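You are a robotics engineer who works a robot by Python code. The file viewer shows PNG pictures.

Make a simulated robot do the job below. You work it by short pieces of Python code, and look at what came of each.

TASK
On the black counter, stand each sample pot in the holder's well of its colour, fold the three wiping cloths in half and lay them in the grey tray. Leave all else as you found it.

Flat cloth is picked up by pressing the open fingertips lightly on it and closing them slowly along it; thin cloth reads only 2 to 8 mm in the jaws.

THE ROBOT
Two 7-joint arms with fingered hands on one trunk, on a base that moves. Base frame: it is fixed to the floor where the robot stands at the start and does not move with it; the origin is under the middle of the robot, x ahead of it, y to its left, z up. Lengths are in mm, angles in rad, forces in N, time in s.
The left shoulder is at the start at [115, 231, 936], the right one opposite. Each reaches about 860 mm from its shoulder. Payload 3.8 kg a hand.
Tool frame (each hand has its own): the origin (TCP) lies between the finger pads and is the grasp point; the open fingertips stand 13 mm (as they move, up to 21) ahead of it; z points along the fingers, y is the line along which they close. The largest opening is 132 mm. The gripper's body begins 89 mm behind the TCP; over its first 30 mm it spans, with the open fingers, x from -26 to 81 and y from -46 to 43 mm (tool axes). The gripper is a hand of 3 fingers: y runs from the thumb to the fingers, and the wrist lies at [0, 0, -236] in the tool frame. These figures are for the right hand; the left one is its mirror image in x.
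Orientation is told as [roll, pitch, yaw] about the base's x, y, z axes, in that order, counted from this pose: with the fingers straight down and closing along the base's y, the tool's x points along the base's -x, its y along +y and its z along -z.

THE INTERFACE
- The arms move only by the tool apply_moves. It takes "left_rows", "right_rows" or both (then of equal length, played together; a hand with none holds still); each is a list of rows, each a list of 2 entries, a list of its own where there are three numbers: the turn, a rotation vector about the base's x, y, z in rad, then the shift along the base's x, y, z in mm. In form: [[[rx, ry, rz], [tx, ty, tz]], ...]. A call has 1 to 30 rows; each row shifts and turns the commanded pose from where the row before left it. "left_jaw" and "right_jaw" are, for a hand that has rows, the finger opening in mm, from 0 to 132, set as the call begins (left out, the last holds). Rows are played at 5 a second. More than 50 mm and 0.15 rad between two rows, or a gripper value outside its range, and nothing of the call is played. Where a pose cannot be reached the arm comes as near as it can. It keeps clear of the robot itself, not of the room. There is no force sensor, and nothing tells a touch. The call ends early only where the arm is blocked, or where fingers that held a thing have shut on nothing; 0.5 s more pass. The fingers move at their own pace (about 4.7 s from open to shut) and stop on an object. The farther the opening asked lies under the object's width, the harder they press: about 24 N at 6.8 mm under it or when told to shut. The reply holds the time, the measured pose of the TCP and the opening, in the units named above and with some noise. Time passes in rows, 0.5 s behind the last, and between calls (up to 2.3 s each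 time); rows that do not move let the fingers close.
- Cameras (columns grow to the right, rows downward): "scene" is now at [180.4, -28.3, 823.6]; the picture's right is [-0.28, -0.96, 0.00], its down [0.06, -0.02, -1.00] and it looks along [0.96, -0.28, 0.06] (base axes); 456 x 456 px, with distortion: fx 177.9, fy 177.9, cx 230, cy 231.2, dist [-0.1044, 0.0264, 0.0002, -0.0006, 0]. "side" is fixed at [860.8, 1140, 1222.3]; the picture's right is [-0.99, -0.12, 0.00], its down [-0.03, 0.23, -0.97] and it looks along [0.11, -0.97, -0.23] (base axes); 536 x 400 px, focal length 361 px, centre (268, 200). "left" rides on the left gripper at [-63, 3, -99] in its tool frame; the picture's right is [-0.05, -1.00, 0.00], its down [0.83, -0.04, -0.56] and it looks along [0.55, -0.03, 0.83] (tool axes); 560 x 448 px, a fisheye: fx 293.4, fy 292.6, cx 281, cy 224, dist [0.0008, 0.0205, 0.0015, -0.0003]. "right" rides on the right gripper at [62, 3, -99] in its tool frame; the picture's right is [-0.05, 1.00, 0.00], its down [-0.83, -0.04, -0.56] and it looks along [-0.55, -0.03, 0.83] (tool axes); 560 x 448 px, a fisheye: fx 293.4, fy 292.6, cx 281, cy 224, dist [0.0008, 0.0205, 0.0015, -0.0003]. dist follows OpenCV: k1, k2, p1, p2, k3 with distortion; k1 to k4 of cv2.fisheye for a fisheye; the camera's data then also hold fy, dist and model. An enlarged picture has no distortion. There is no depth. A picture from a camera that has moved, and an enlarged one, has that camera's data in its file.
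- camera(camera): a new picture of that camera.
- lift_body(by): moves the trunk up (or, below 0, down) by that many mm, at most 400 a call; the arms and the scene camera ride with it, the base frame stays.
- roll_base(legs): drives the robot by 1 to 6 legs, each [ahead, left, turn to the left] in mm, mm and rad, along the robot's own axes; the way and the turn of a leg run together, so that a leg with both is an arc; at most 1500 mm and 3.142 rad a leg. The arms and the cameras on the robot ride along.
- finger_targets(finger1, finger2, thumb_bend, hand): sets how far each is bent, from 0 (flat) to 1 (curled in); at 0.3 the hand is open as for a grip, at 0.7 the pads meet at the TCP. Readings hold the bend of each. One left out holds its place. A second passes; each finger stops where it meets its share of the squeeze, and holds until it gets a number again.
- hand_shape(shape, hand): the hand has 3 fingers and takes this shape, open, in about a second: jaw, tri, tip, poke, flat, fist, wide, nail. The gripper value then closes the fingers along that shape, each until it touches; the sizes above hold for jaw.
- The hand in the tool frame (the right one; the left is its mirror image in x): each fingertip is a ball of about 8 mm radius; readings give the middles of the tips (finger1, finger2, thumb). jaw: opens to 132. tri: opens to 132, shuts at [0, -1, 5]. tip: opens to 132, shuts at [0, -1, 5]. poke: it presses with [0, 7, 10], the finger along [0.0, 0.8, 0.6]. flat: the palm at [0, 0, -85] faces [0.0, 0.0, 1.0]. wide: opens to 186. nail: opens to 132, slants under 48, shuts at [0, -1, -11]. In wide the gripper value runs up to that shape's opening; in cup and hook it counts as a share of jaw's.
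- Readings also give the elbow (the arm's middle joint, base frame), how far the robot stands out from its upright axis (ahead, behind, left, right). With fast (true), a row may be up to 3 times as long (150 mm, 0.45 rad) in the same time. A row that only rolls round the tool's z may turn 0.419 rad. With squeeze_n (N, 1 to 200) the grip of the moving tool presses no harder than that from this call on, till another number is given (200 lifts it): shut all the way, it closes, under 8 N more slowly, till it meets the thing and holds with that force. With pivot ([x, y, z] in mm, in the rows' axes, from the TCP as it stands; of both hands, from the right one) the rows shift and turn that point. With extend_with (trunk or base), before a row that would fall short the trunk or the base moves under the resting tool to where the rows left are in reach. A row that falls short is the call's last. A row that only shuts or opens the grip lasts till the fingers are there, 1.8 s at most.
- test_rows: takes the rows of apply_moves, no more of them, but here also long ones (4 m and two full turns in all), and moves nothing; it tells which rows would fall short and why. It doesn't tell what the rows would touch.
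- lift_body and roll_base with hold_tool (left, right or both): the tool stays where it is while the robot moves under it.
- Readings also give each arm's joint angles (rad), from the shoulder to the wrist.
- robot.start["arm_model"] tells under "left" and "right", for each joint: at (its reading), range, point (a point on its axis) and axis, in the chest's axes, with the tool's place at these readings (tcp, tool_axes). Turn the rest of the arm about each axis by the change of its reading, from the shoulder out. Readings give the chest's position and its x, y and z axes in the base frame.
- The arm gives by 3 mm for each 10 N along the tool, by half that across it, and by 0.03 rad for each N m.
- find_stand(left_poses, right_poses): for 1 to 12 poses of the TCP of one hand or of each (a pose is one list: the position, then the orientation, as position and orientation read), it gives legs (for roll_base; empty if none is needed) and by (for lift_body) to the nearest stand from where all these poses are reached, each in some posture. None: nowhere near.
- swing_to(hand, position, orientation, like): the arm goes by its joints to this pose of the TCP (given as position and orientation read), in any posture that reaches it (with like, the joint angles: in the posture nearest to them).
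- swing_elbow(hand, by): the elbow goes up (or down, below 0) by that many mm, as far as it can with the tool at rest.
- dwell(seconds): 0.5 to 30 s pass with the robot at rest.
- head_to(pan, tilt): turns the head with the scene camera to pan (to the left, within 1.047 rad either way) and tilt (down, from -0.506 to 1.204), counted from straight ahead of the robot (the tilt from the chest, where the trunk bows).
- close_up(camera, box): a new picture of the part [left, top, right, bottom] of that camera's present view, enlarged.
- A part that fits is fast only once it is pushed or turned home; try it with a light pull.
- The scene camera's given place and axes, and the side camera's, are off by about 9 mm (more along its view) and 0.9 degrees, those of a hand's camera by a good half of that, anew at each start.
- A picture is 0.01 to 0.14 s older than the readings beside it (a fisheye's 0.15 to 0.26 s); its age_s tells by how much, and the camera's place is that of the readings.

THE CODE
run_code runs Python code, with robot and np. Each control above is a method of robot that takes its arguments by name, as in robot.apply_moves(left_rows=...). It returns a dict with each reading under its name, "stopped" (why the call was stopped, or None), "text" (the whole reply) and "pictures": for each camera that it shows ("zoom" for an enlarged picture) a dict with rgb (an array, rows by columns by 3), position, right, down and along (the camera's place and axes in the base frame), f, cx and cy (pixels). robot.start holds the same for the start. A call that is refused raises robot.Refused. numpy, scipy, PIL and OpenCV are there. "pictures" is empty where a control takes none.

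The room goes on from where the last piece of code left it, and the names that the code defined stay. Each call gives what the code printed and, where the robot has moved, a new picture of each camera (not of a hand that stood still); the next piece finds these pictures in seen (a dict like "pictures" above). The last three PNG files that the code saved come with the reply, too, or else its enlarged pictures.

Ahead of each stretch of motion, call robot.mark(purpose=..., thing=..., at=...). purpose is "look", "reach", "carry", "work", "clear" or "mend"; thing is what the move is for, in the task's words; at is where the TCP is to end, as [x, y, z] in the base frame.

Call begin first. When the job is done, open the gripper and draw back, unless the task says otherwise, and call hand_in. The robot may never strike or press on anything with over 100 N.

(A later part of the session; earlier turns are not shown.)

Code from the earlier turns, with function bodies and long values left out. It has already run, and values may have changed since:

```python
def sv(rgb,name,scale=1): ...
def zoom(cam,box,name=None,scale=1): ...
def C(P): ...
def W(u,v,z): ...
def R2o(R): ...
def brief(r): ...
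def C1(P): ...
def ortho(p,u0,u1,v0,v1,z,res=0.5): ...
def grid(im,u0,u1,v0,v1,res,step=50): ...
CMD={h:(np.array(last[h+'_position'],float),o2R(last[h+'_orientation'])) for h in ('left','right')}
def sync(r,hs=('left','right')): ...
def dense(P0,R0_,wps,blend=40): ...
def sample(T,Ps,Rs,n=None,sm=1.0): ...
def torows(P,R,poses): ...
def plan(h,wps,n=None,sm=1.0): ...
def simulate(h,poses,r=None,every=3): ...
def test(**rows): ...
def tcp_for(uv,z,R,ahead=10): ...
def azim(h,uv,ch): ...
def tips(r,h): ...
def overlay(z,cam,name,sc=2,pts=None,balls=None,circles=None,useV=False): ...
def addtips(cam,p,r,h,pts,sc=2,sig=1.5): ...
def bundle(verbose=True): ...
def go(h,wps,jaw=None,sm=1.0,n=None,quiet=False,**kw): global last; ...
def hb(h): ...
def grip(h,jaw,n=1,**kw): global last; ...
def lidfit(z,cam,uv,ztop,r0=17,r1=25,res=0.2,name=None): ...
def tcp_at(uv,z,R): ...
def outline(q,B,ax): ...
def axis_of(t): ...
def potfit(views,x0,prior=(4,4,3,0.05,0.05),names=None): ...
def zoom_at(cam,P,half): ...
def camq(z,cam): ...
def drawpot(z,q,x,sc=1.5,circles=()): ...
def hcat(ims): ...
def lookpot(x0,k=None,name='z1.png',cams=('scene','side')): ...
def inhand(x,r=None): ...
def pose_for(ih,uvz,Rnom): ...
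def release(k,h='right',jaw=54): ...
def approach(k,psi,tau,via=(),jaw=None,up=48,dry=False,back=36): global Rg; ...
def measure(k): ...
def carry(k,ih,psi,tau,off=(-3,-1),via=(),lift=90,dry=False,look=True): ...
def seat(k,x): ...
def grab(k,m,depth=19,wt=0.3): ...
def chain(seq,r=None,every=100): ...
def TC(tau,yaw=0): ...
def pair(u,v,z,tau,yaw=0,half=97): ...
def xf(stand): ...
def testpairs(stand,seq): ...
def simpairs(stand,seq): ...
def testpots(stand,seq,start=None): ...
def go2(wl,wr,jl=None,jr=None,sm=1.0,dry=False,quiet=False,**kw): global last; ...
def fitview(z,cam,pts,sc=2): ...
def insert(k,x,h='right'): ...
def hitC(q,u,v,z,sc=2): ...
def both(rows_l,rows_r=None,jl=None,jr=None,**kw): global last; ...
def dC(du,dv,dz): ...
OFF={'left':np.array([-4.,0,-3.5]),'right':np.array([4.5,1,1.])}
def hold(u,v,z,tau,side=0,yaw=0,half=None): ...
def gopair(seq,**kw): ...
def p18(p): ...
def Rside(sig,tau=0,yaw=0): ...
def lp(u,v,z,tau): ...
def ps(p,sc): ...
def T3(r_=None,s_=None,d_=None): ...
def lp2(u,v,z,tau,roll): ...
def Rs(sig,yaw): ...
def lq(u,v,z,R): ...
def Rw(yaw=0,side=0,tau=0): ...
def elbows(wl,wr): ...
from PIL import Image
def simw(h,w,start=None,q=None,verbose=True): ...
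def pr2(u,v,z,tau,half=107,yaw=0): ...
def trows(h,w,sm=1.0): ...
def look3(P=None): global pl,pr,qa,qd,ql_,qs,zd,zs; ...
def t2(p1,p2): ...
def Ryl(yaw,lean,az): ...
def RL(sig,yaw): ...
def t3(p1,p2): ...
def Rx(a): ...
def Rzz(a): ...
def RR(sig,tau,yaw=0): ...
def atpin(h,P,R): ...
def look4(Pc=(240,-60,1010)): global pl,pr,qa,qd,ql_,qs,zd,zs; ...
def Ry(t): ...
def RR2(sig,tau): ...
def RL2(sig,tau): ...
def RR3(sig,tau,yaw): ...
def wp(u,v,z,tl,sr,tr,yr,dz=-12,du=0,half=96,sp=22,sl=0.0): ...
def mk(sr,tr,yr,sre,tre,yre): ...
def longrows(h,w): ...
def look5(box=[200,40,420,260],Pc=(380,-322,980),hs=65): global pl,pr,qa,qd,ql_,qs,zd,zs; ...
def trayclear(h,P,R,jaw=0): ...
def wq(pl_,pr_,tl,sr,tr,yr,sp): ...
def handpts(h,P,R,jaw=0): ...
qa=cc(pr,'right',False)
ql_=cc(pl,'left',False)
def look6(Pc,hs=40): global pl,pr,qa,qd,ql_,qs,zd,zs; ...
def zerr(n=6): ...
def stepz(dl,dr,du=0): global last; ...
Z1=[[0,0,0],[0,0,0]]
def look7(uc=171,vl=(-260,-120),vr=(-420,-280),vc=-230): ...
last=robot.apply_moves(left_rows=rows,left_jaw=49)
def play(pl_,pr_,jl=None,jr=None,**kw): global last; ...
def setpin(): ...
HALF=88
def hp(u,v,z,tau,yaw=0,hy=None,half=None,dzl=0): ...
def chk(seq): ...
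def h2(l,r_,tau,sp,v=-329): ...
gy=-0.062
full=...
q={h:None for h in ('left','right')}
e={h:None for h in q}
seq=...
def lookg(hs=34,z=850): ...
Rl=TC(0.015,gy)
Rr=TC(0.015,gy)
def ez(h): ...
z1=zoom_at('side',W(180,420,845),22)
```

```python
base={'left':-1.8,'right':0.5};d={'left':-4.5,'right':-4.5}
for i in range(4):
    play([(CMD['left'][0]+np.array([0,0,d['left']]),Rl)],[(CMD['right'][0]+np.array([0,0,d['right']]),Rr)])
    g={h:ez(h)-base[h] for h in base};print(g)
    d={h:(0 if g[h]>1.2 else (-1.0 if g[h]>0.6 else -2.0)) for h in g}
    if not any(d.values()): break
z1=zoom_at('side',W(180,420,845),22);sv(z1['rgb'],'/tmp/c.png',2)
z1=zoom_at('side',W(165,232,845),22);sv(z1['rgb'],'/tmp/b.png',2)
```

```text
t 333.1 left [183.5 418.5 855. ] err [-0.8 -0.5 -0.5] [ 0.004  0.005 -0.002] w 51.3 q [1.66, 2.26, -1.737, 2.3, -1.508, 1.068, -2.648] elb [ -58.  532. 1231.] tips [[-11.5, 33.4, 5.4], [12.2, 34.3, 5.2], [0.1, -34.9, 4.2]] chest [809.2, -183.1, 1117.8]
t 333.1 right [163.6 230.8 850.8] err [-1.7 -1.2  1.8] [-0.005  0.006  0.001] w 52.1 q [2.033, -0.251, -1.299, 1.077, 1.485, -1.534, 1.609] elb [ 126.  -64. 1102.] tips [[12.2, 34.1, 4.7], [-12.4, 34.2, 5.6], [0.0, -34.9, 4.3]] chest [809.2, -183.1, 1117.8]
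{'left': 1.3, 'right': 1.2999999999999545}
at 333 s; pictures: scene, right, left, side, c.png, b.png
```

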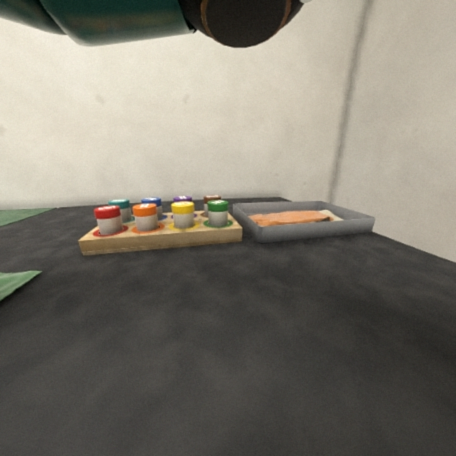

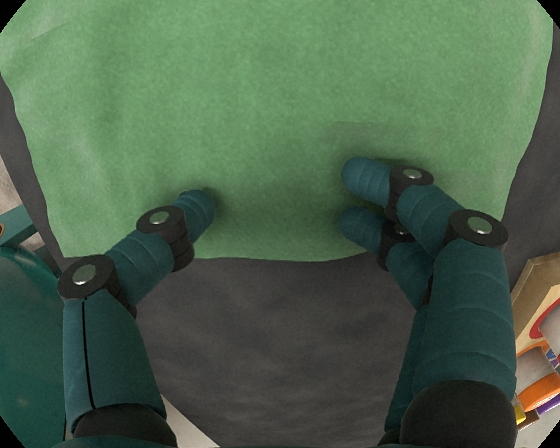

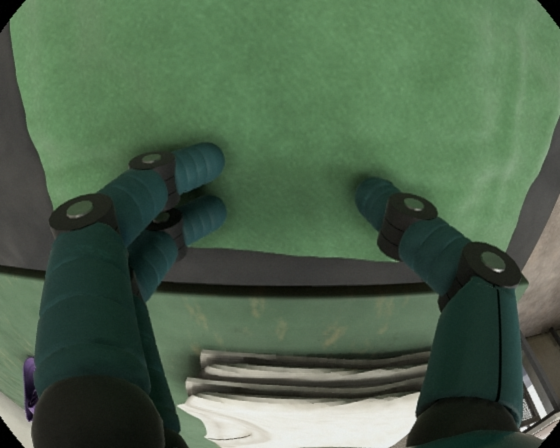

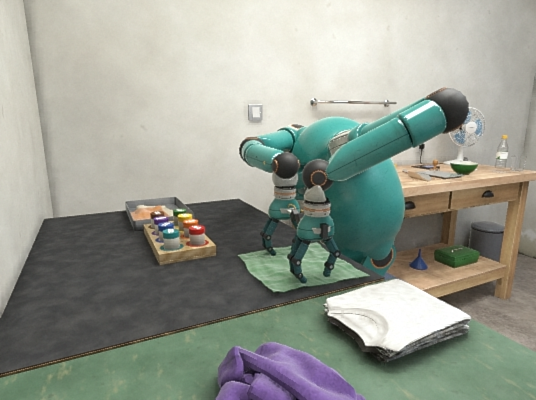

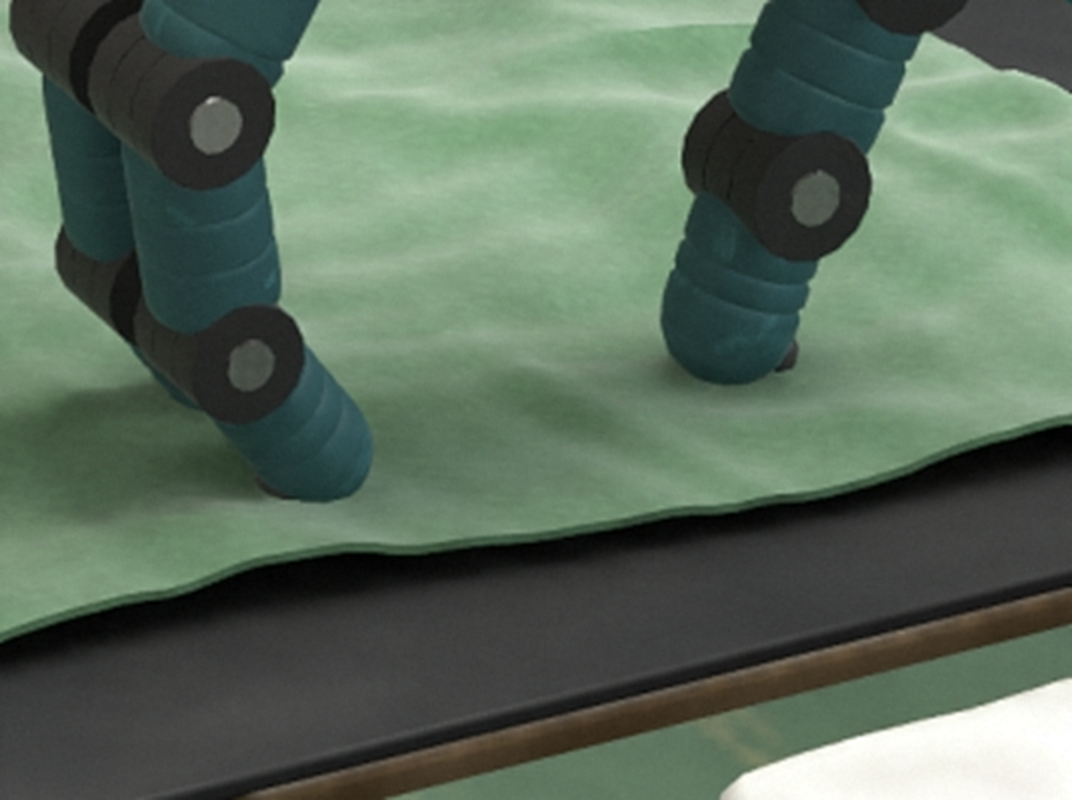

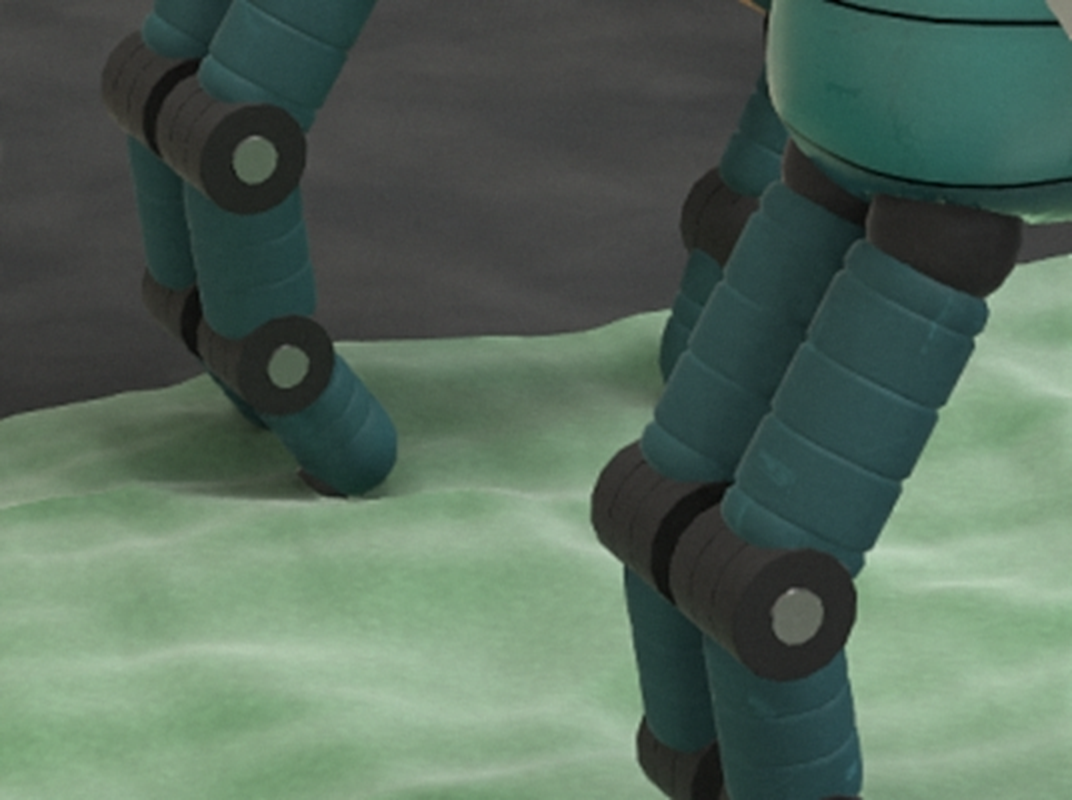

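```python
robot.mark(purpose='work',thing='green wiping cloth: pinch a ridge along its midline',at=[float(x) for x in CMD['right'][0]])
Rl=TC(0.033,gy);Rr=TC(0.03,gy)
pl_=(CMD['left'][0]+np.array([0,0,-0.7]),Rl);pr_=(CMD['right'][0]+np.array([0,0,-0.5]),Rr)
play([pl_]*12,[pr_]*12,jl=0,jr=0,squeeze_n=7.5)
lookg(40)
sv(np.hstack([zoom_at('left',CMD['left'][0],100)['rgb'],zoom_at('right',CMD['right'][0],100)['rgb']]),'/tmp/c.png',1.3)
```

```text
t 336.0 left [181.7 418.5 853.9] err [-2.6 -0.5 -0.9] [ 0.003  0.01  -0.002] w 19.4 q [1.656, 2.269, -1.744, 2.307, -1.517, 1.051, -2.648] elb [ -61.  531. 1231.] tips [[-11.9, -0.9, 3.1], [12.6, 2.9, 3.7], [0.1, -27.8, 3.2]] chest [808.4, -183.5, 1117.6]
t 336.0 right [161.9 231.4 850.7] err [-3.4 -0.6  2.2] [-0.003  0.013  0.001] w 14.4 q [2.035, -0.251, -1.3, 1.086, 1.48, -1.532, 1.62] elb [ 126.  -64. 1102.] tips [[12.1, -0.8, 3.7], [-11.1, -1.7, 3.4], [0.5, -27.9, 3.7]] chest [808.4, -183.5, 1117.6]
at 336 s; pictures: scene, right, left, side, b.png, a.png, c.png
```

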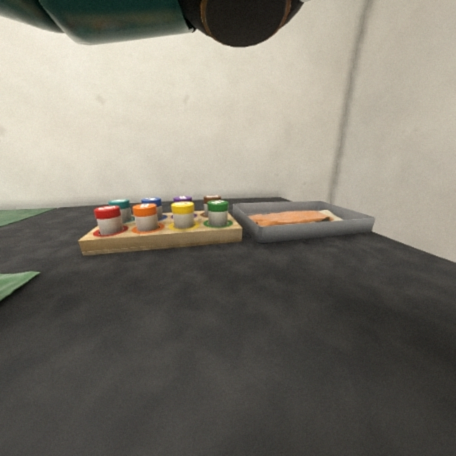

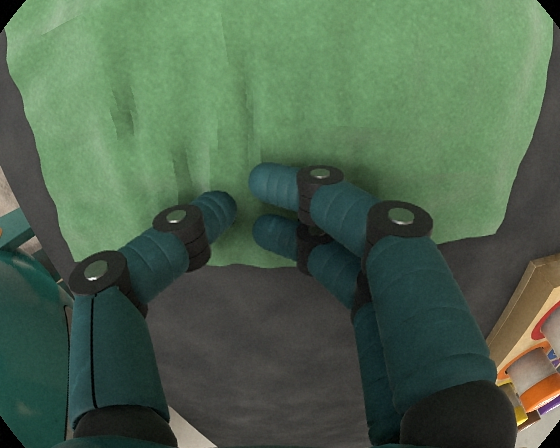

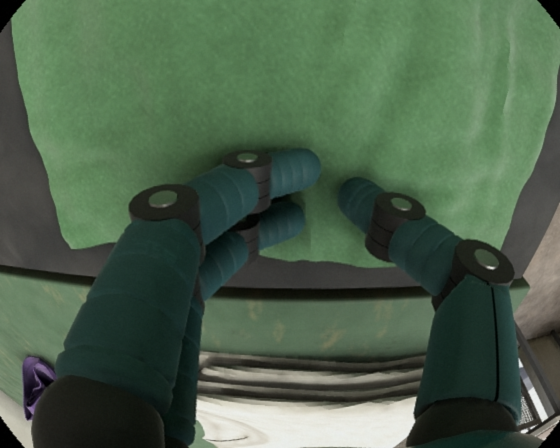

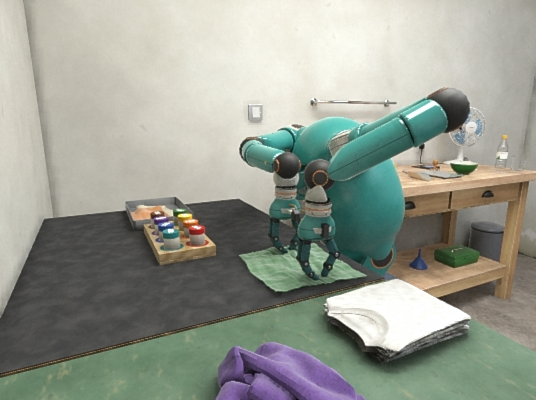

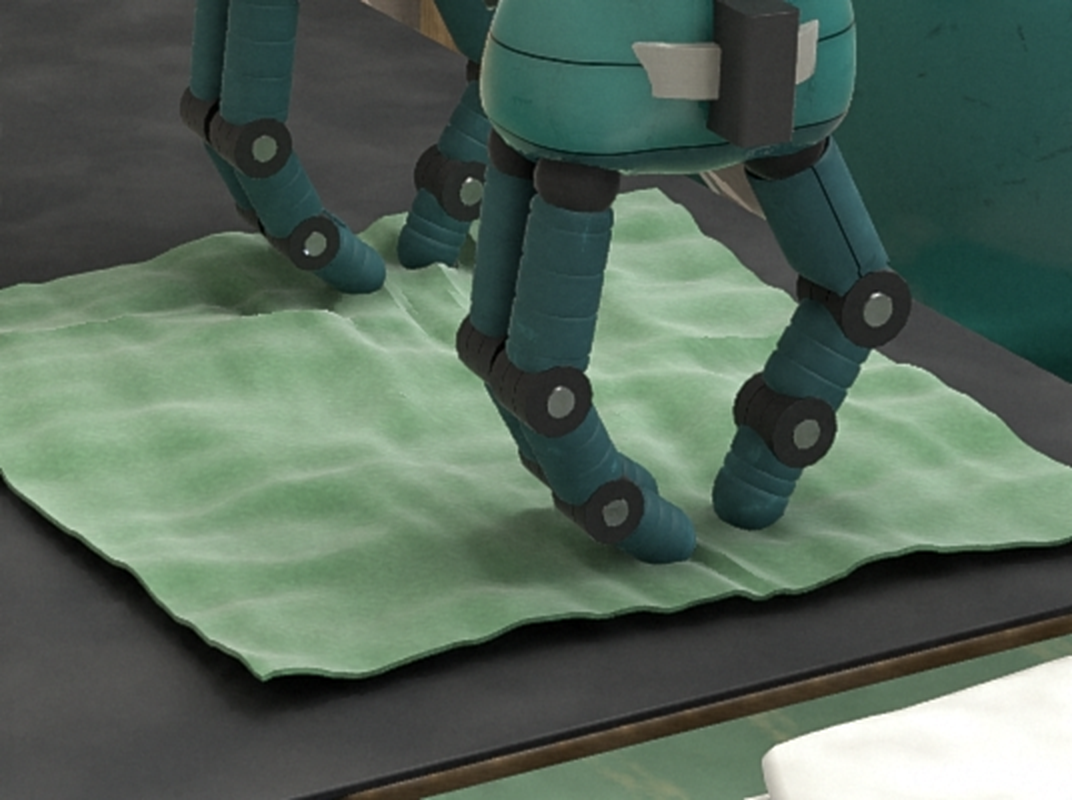

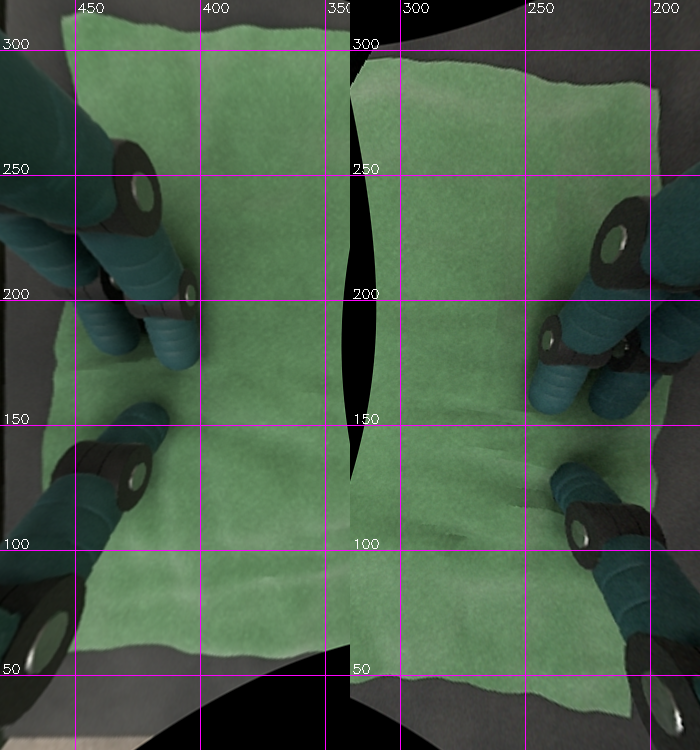

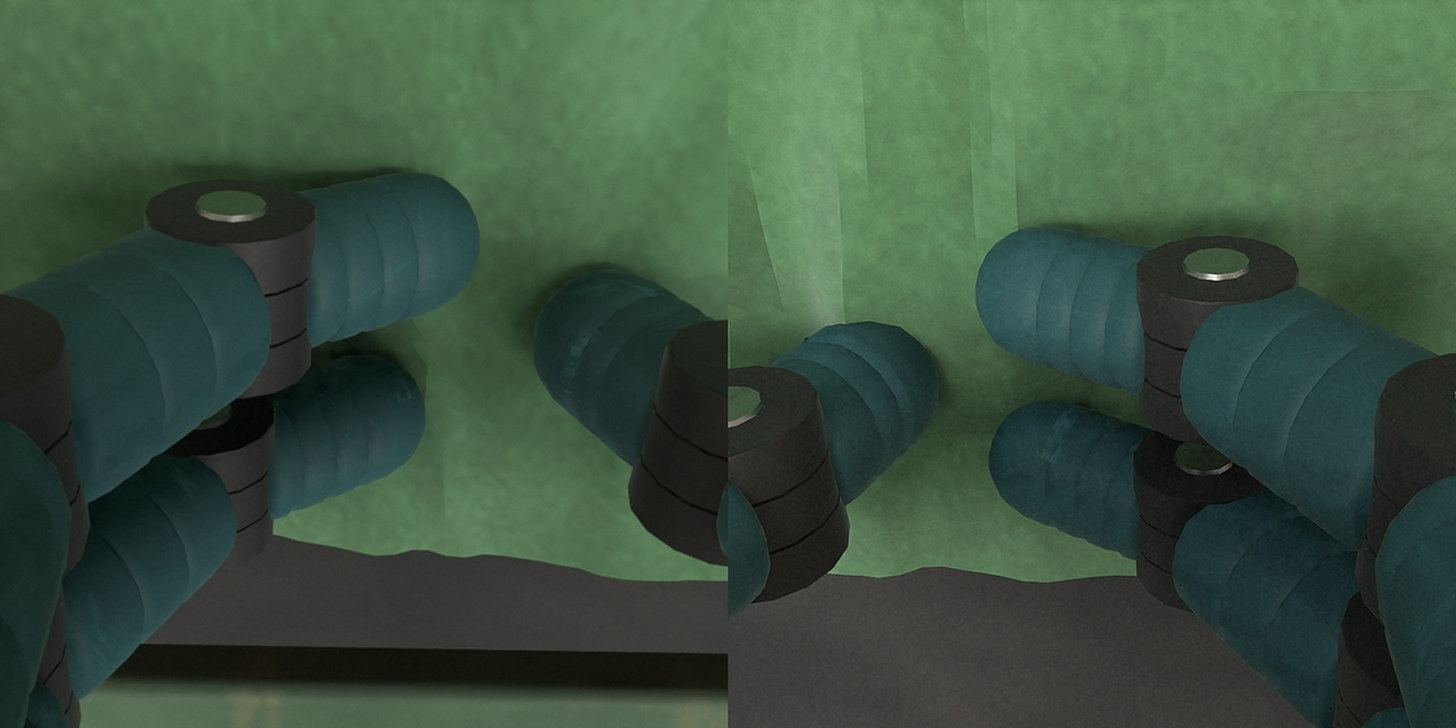

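```python
robot.mark(purpose='mend',thing='green wiping cloth: pinch its midline again',at=[float(x) for x in W(165.5,232,847)])
Rl=TC(0.015,gy);Rr=TC(0.015,gy)
zl=[859,862,862,862,862,862,862,858,855,853];zr=[853,855.5,855.5,855.5,855.5,855.5,855.5,852,849,847]
play([(W(185,419,z),Rl) for z in zl],[(W(165.5,232,z),Rr) for z in zr],jl=58,jr=58,squeeze_n=25)
lookg(40)
```

```text
t 338.8 left [185.3 418.9 854.6] err [ 0.3 -0.1  1.6] [ 0.007 -0.003 -0.003] w 57.8 q [1.651, 2.258, -1.73, 2.3, -1.511, 1.061, -2.644] elb [ -57.  531. 1231.] tips [[-11.8, 36.9, 5.3], [12.5, 37.2, 4.6], [0.0, -38.0, 4.0]] chest [809.0, -183.2, 1117.0]
t 338.8 right [163.7 231.1 850.4] err [-1.8 -0.9  3.4] [ 0.001  0.011 -0.002] w 57.8 q [2.047, -0.246, -1.312, 1.079, 1.511, -1.517, 1.611] elb [ 127.  -64. 1105.] tips [[11.6, 36.4, 4.6], [-12.9, 37.6, 4.8], [0.2, -36.5, 4.3]] chest [809.0, -183.2, 1117.0]
at 339 s; pictures: scene, right, left, side, b.png, a.png
```

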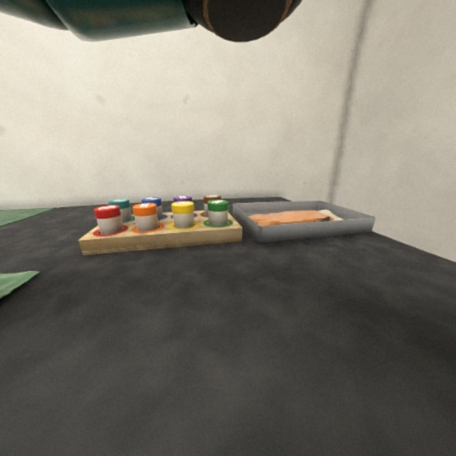

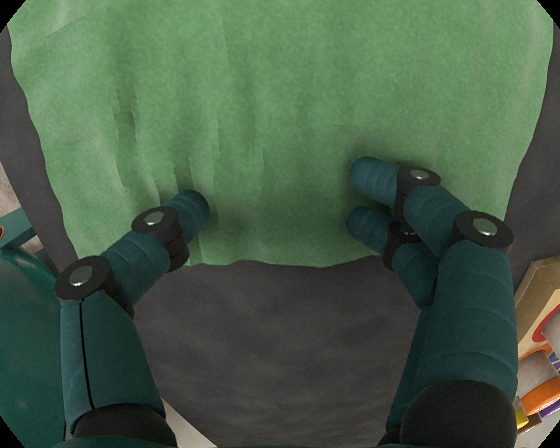

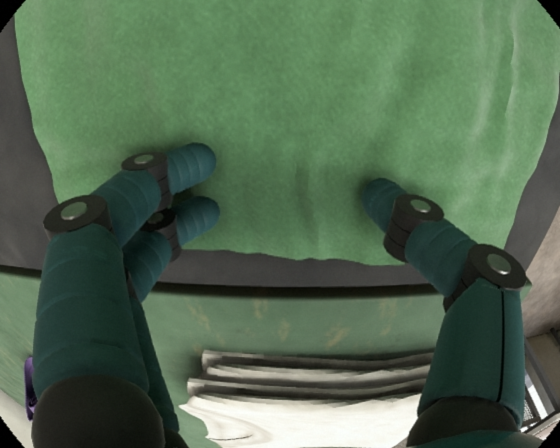

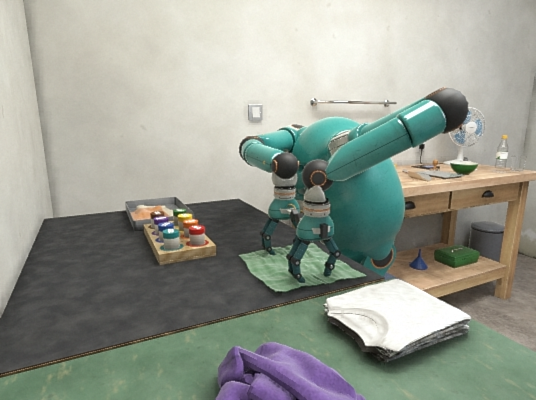

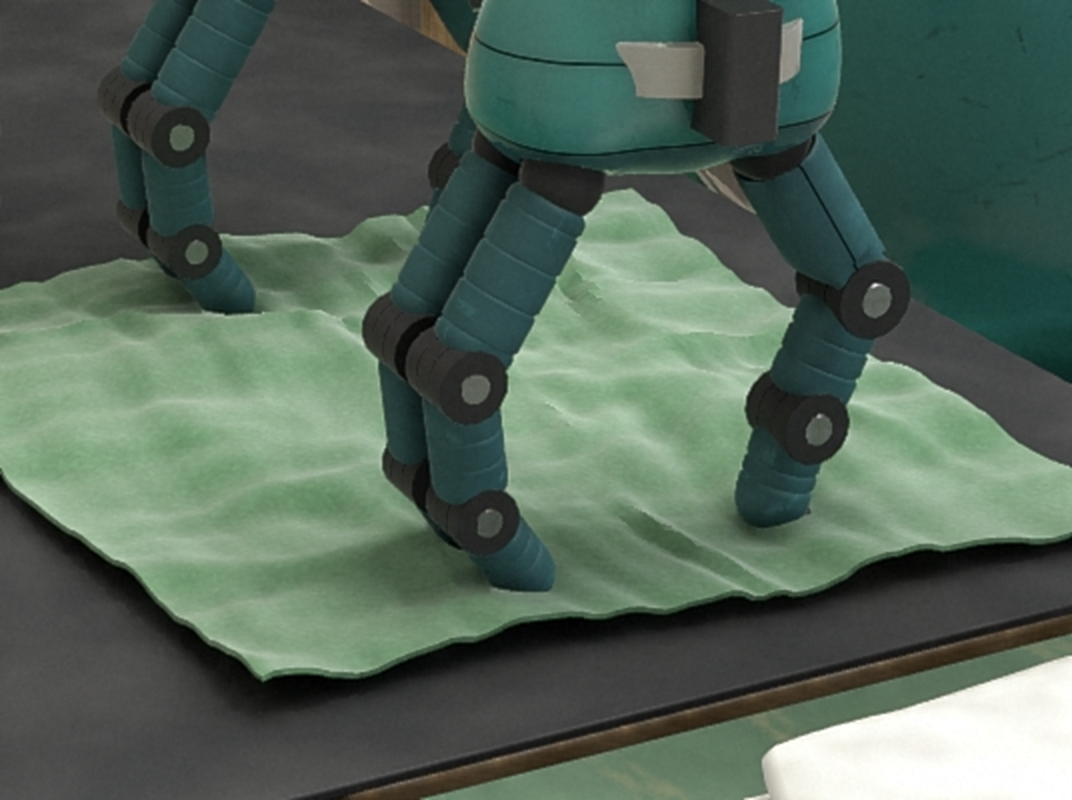

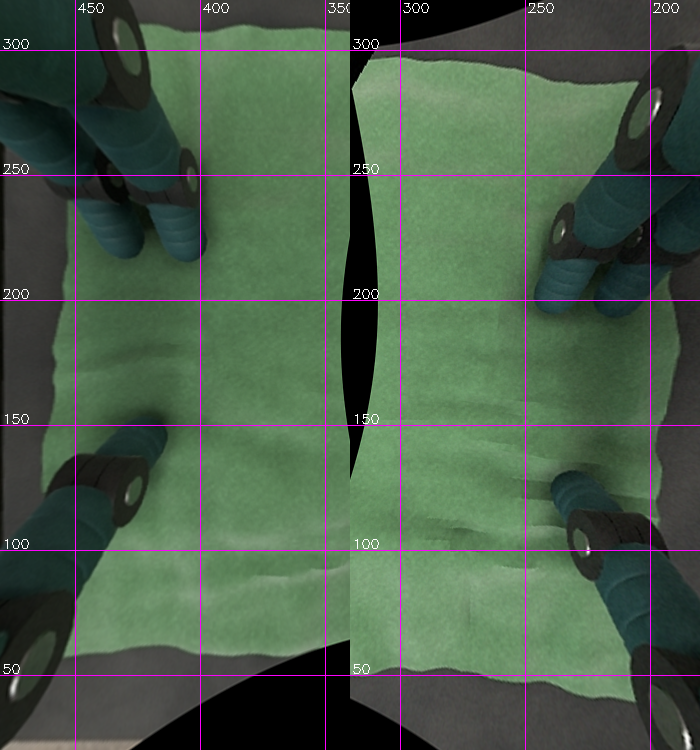

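```python
play([CMD['left']]*7,[CMD['right']]*7,jl=18,jr=18)
lookg(40)
sv(np.hstack([zoom_at('left',CMD['left'][0],100)['rgb'],zoom_at('right',CMD['right'][0],100)['rgb']]),'/tmp/c.png',1.3)
```

```text
t 341.3 left [185.1 418.2 853.1] err [ 0.1 -0.8  0.1] [ 0.004 -0.002 -0.002] w 7.2 q [1.649, 2.258, -1.733, 2.3, -1.511, 1.056, -2.644] elb [ -57.  531. 1231.] tips [[-12.5, 6.4, 3.5], [11.6, 9.6, 4.5], [0.0, -7.9, 1.7]] chest [809.2, -183.1, 1117.0]
t 341.3 right [164.  231.1 849.3] err [-1.5 -0.9  2.3] [ 0.     0.003 -0.002] w 10.3 q [2.047, -0.246, -1.318, 1.082, 1.504, -1.513, 1.616] elb [ 127.  -64. 1104.] tips [[12.4, 8.3, 3.5], [-11.4, 9.3, 4.0], [-0.3, -12.0, 3.5]] chest [809.2, -183.1, 1117.0]
at 341 s; pictures: scene, right, left, side, b.png, a.png, c.png
```

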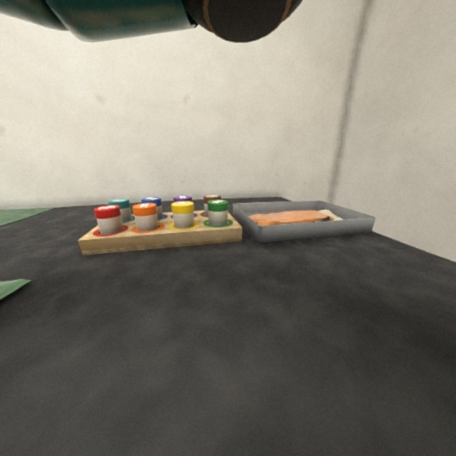

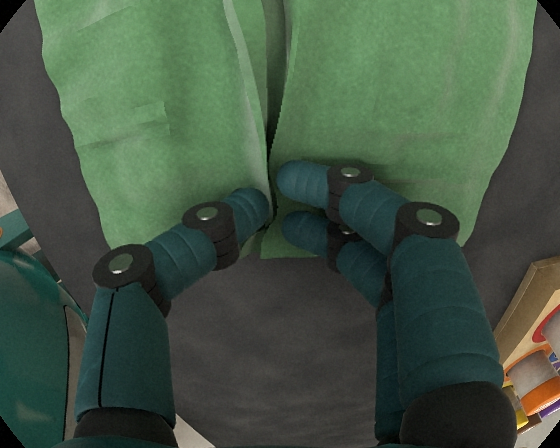

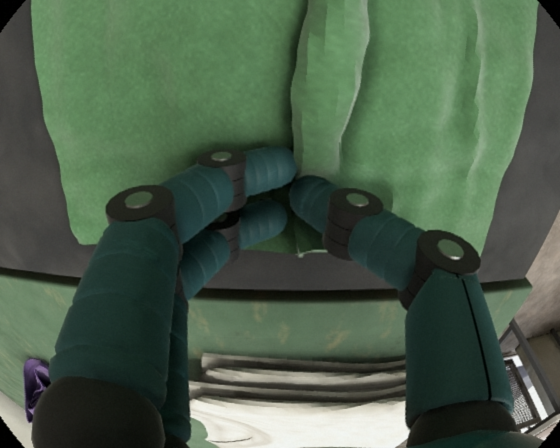

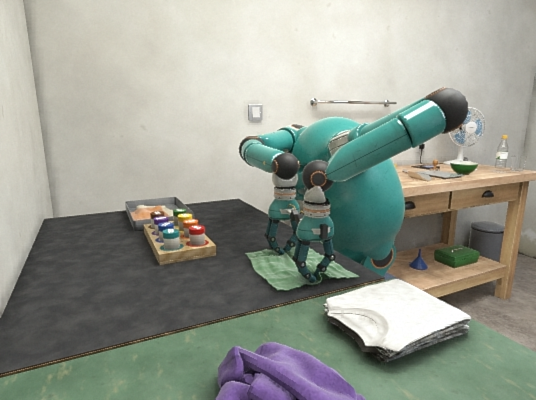

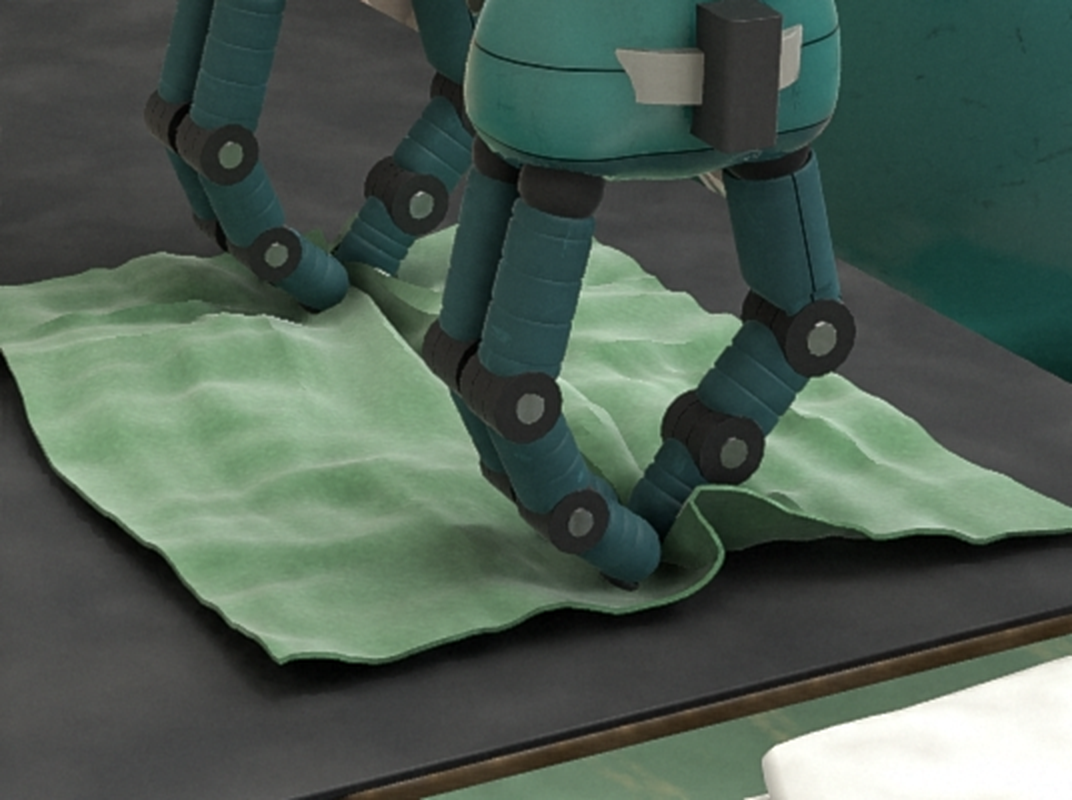

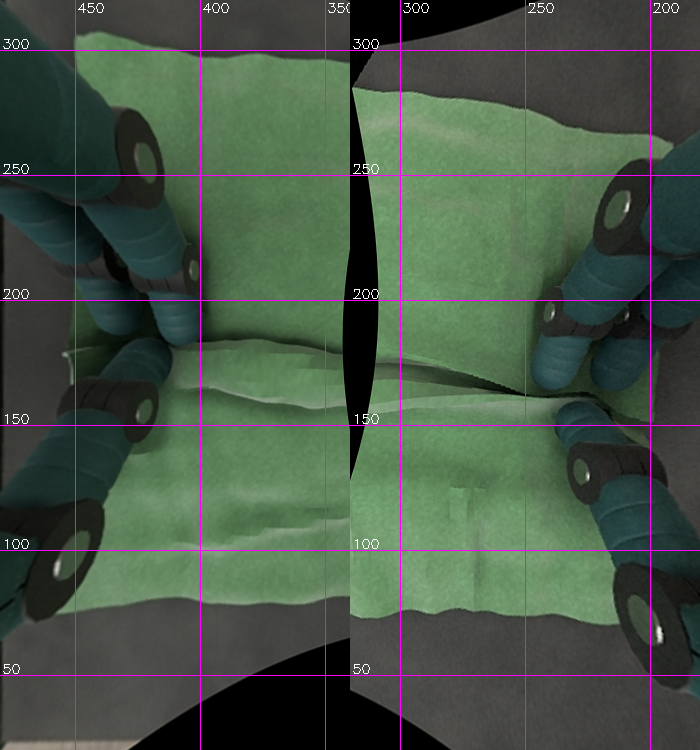

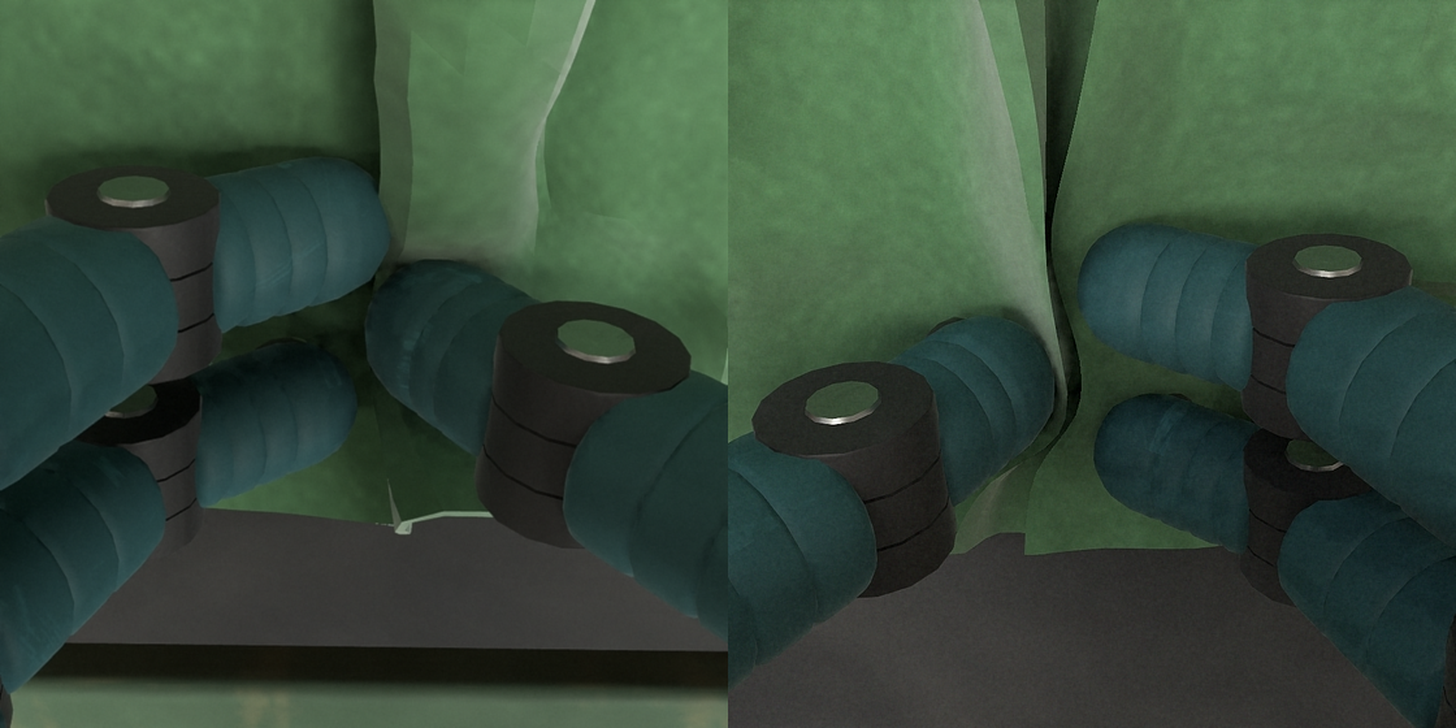

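```python
Rl=TC(0.015,gy);Rr=TC(0.015,gy)
play([(W(u,419,z),Rl) for u,z in ((185,860),(184,868),(180,873),(176,874),(174,874))],[(W(u,232,z),Rr) for u,z in ((165.5,853),(165.5,860),(165,866),(164,868),(163,868))],jl=32,jr=32)
lookg(36)
sv(np.hstack([zoom_at('left',W(174,419,845),120)['rgb'],zoom_at('right',W(163,232,845),120)['rgb']]),'/tmp/c.png',1.3)
```

```text
t 342.9 left [173.9 418.3 872.4] err [-0.1 -0.7 -1.6] [ 0.002 -0.     0.   ] w 31.9 q [1.693, 2.327, -1.707, 2.339, -1.477, 1.122, -2.669] elb [ -78.  529. 1232.] tips [[-12.4, 23.8, 4.5], [11.6, 24.0, 5.4], [-0.1, -24.6, 4.0]] chest [809.6, -182.7, 1116.7]
t 342.9 right [161.5 230.2 868.6] err [-1.5 -1.8  0.6] [-0.002  0.005 -0.002] w 31.9 q [2.075, -0.23, -1.281, 1.108, 1.518, -1.548, 1.632] elb [ 128.  -67. 1114.] tips [[11.7, 24.0, 5.4], [-11.8, 23.8, 5.1], [-0.1, -25.2, 4.2]] chest [809.6, -182.7, 1116.7]
at 343 s; pictures: scene, right, left, side, b.png, a.png, c.png
```

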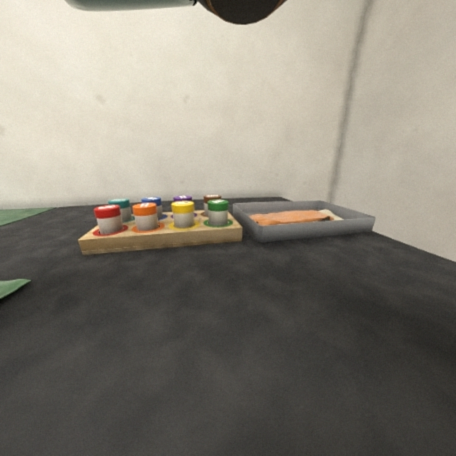

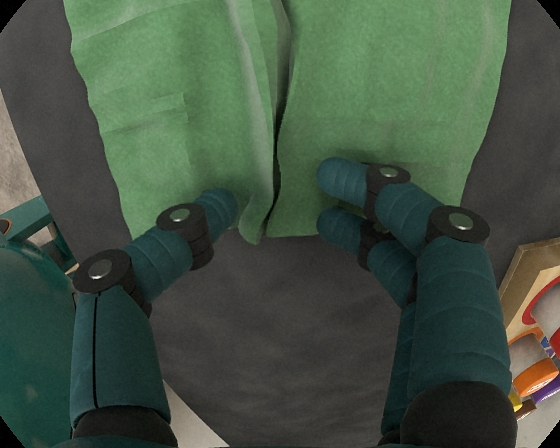

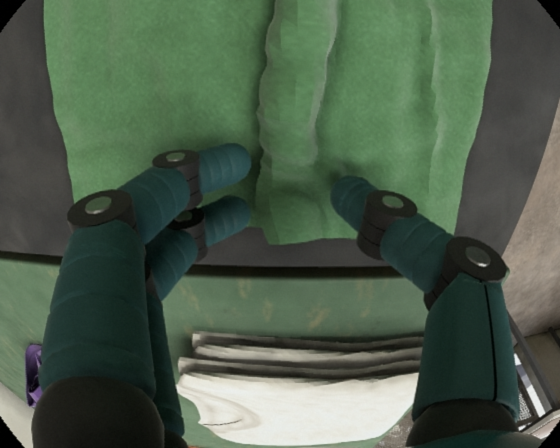

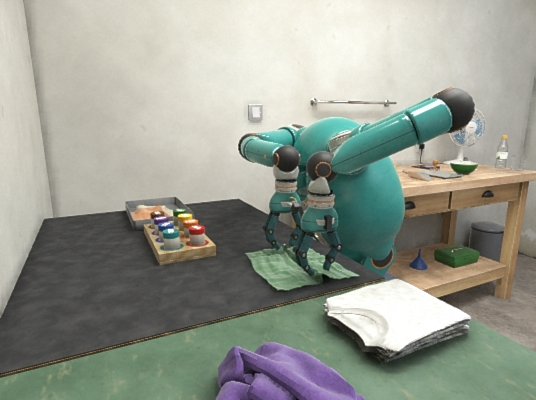

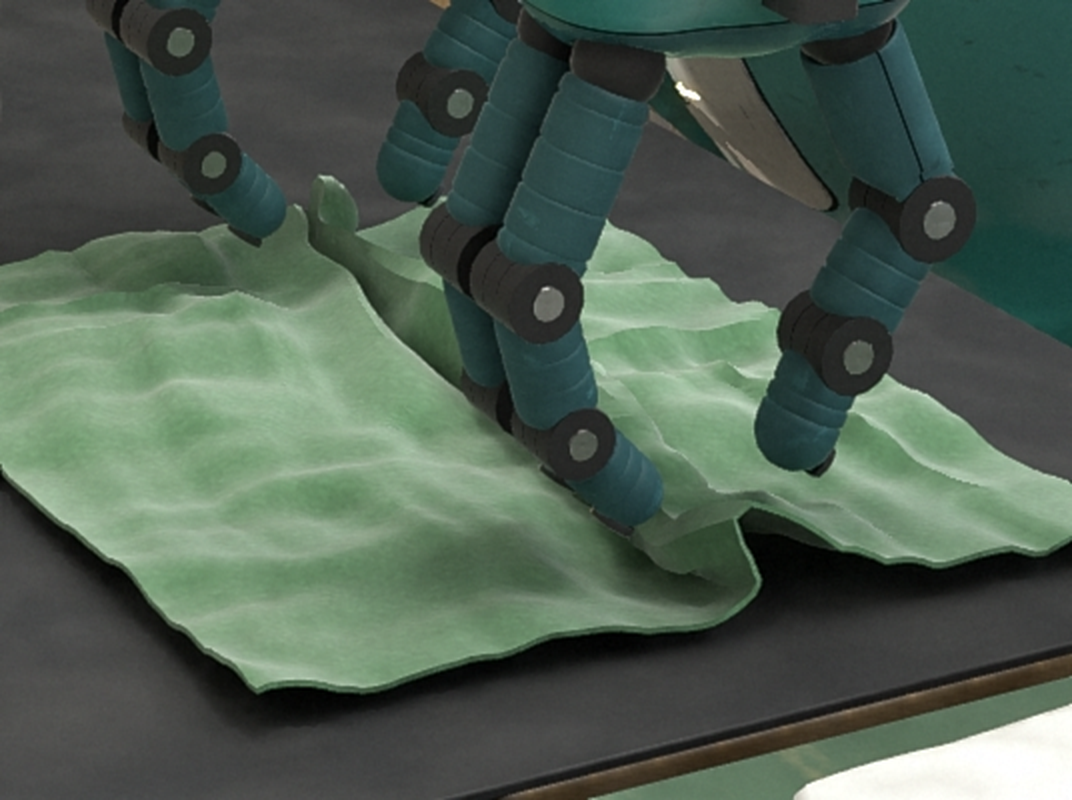

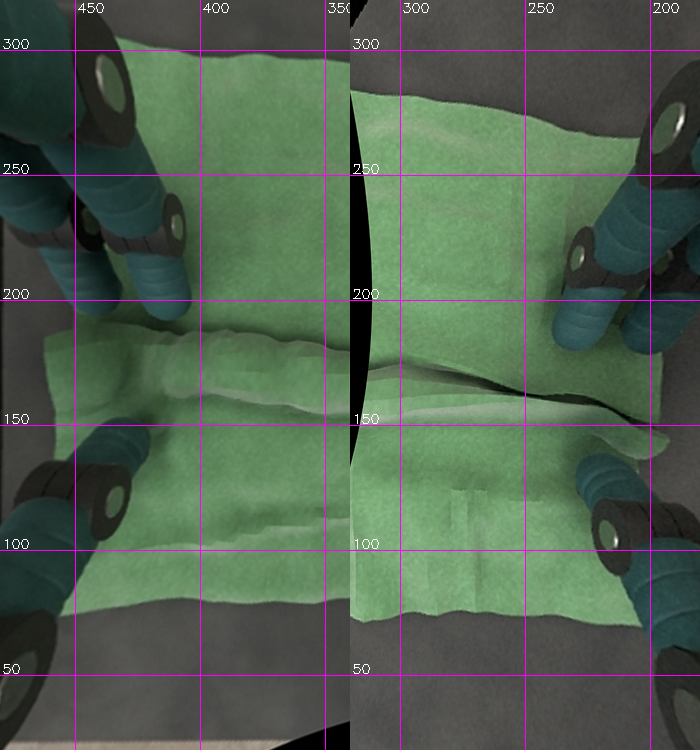

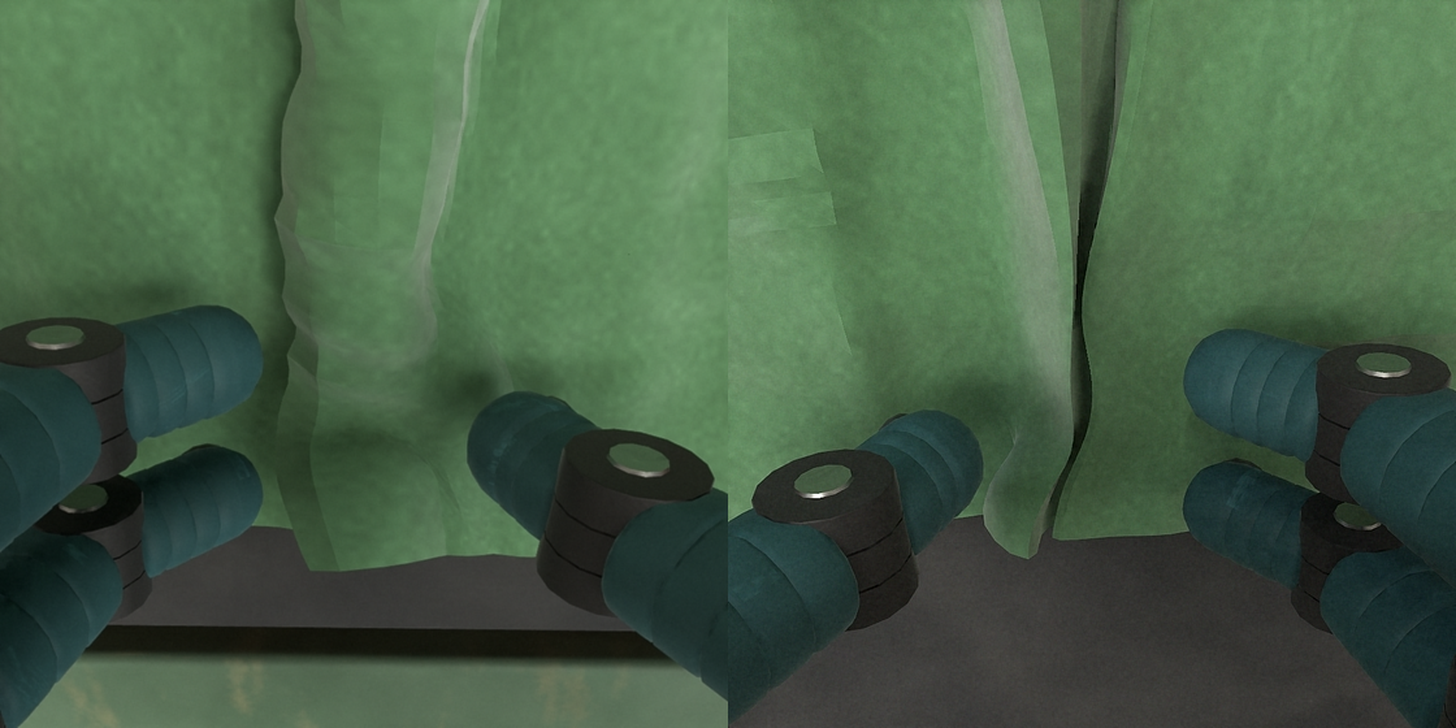

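```python
print(brief(last))
print({h:(C(CMD[h][0]) if isinstance(CMD[h],(list,tuple)) else CMD[h]) for h in CMD})
print(HALF,gy,Z1,OFF)
lookg(45,852)
```

```text
t 342.9 stopped None
left [174. 418. 872.] [849.  341.  872.4] [0.015, 0.002, -1.05] w 31.9 q [1.693, 2.327, -1.707, 2.339, -1.477, 1.122, -2.669] elb [ -78.  529. 1232.]
right [161. 230. 869.] [942.1 177.1 868.6] [0.01, -0.002, -1.052] w 31.9 q [2.075, -0.23, -1.281, 1.108, 1.518, -1.548, 1.632] elb [ 128.  -67. 1114.]
base [782.5, -195.9, 0.395] [-177.    7.] -0.188 out [380.0, 280.0, 600.0, 320.0] travel [-415.0, 67.0]
None
{'left': array([174., 419., 874.]), 'right': array([163., 232., 868.])}
88 -0.062 [[0, 0, 0], [0, 0, 0]] {'left': array([-4. ,  0. , -3.5]), 'right': array([4.5, 1. , 1. ])}
at 343 s; pictures: b.png, a.png
```

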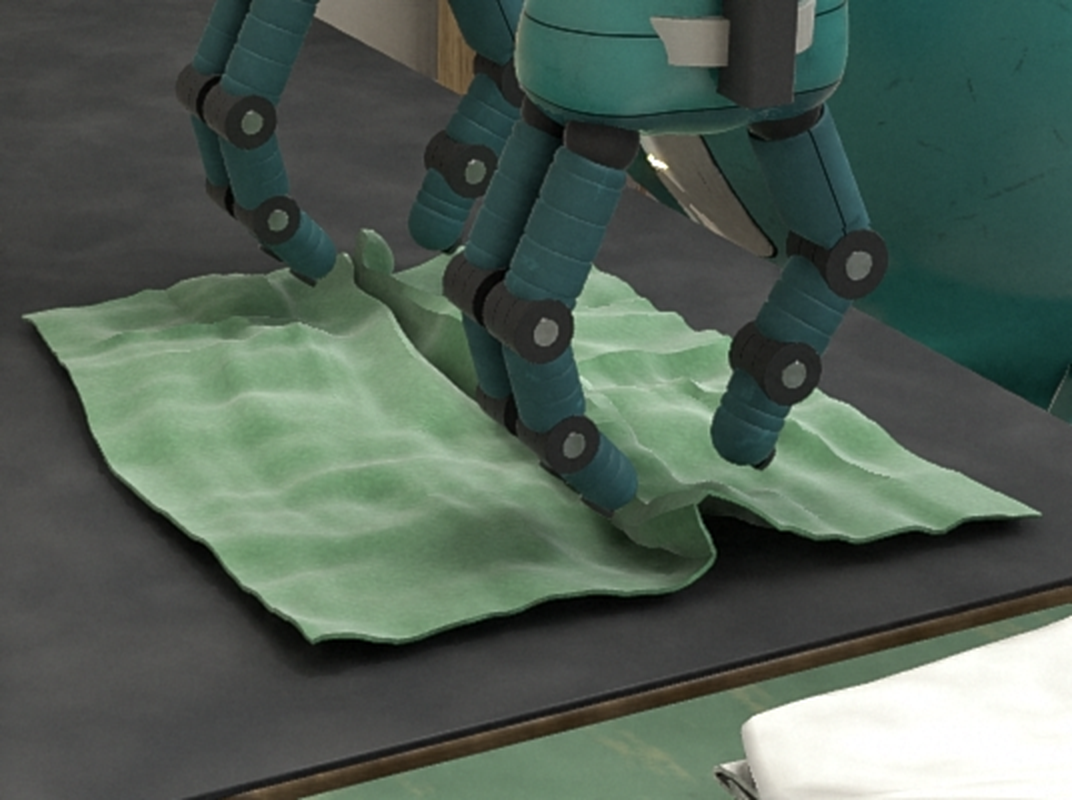

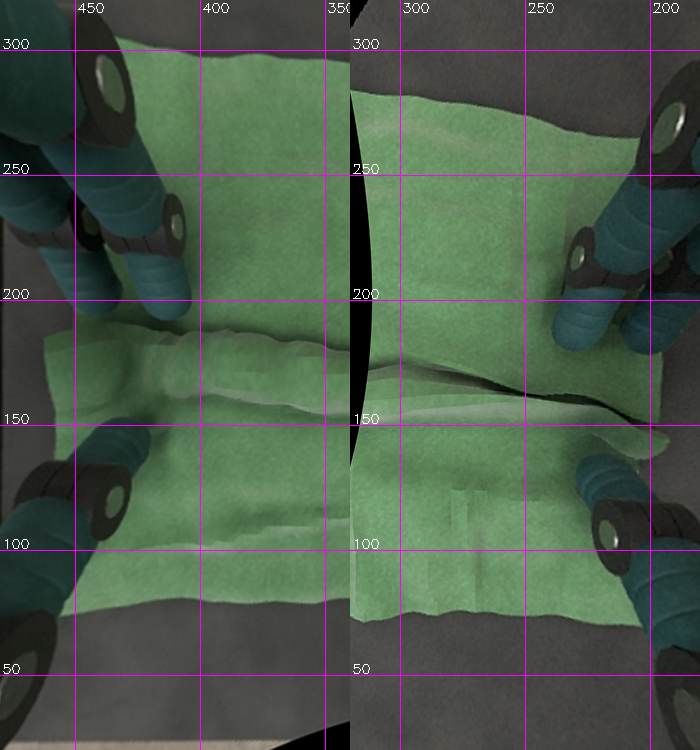

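```python
zl=zoom('left',[140,90,420,330]);zr=zoom('right',[140,90,420,330])
sv(zl['rgb'],'/tmp/a.png',2);sv(zr['rgb'],'/tmp/b.png',2)
for h in ('left','right'): print(h,[np.round(C1(t),1) for t in tips(last,h)])
```

```text
left [array([197. , 404.5, 868.2]), array([198.7, 428.4, 867.4]), array([149.4, 419.8, 868. ])]
right [array([186.2, 240.4, 863.4]), array([184.5, 216.9, 863.8]), array([136.3, 231.7, 864.1])]
at 343 s; pictures: a.png, b.png
```

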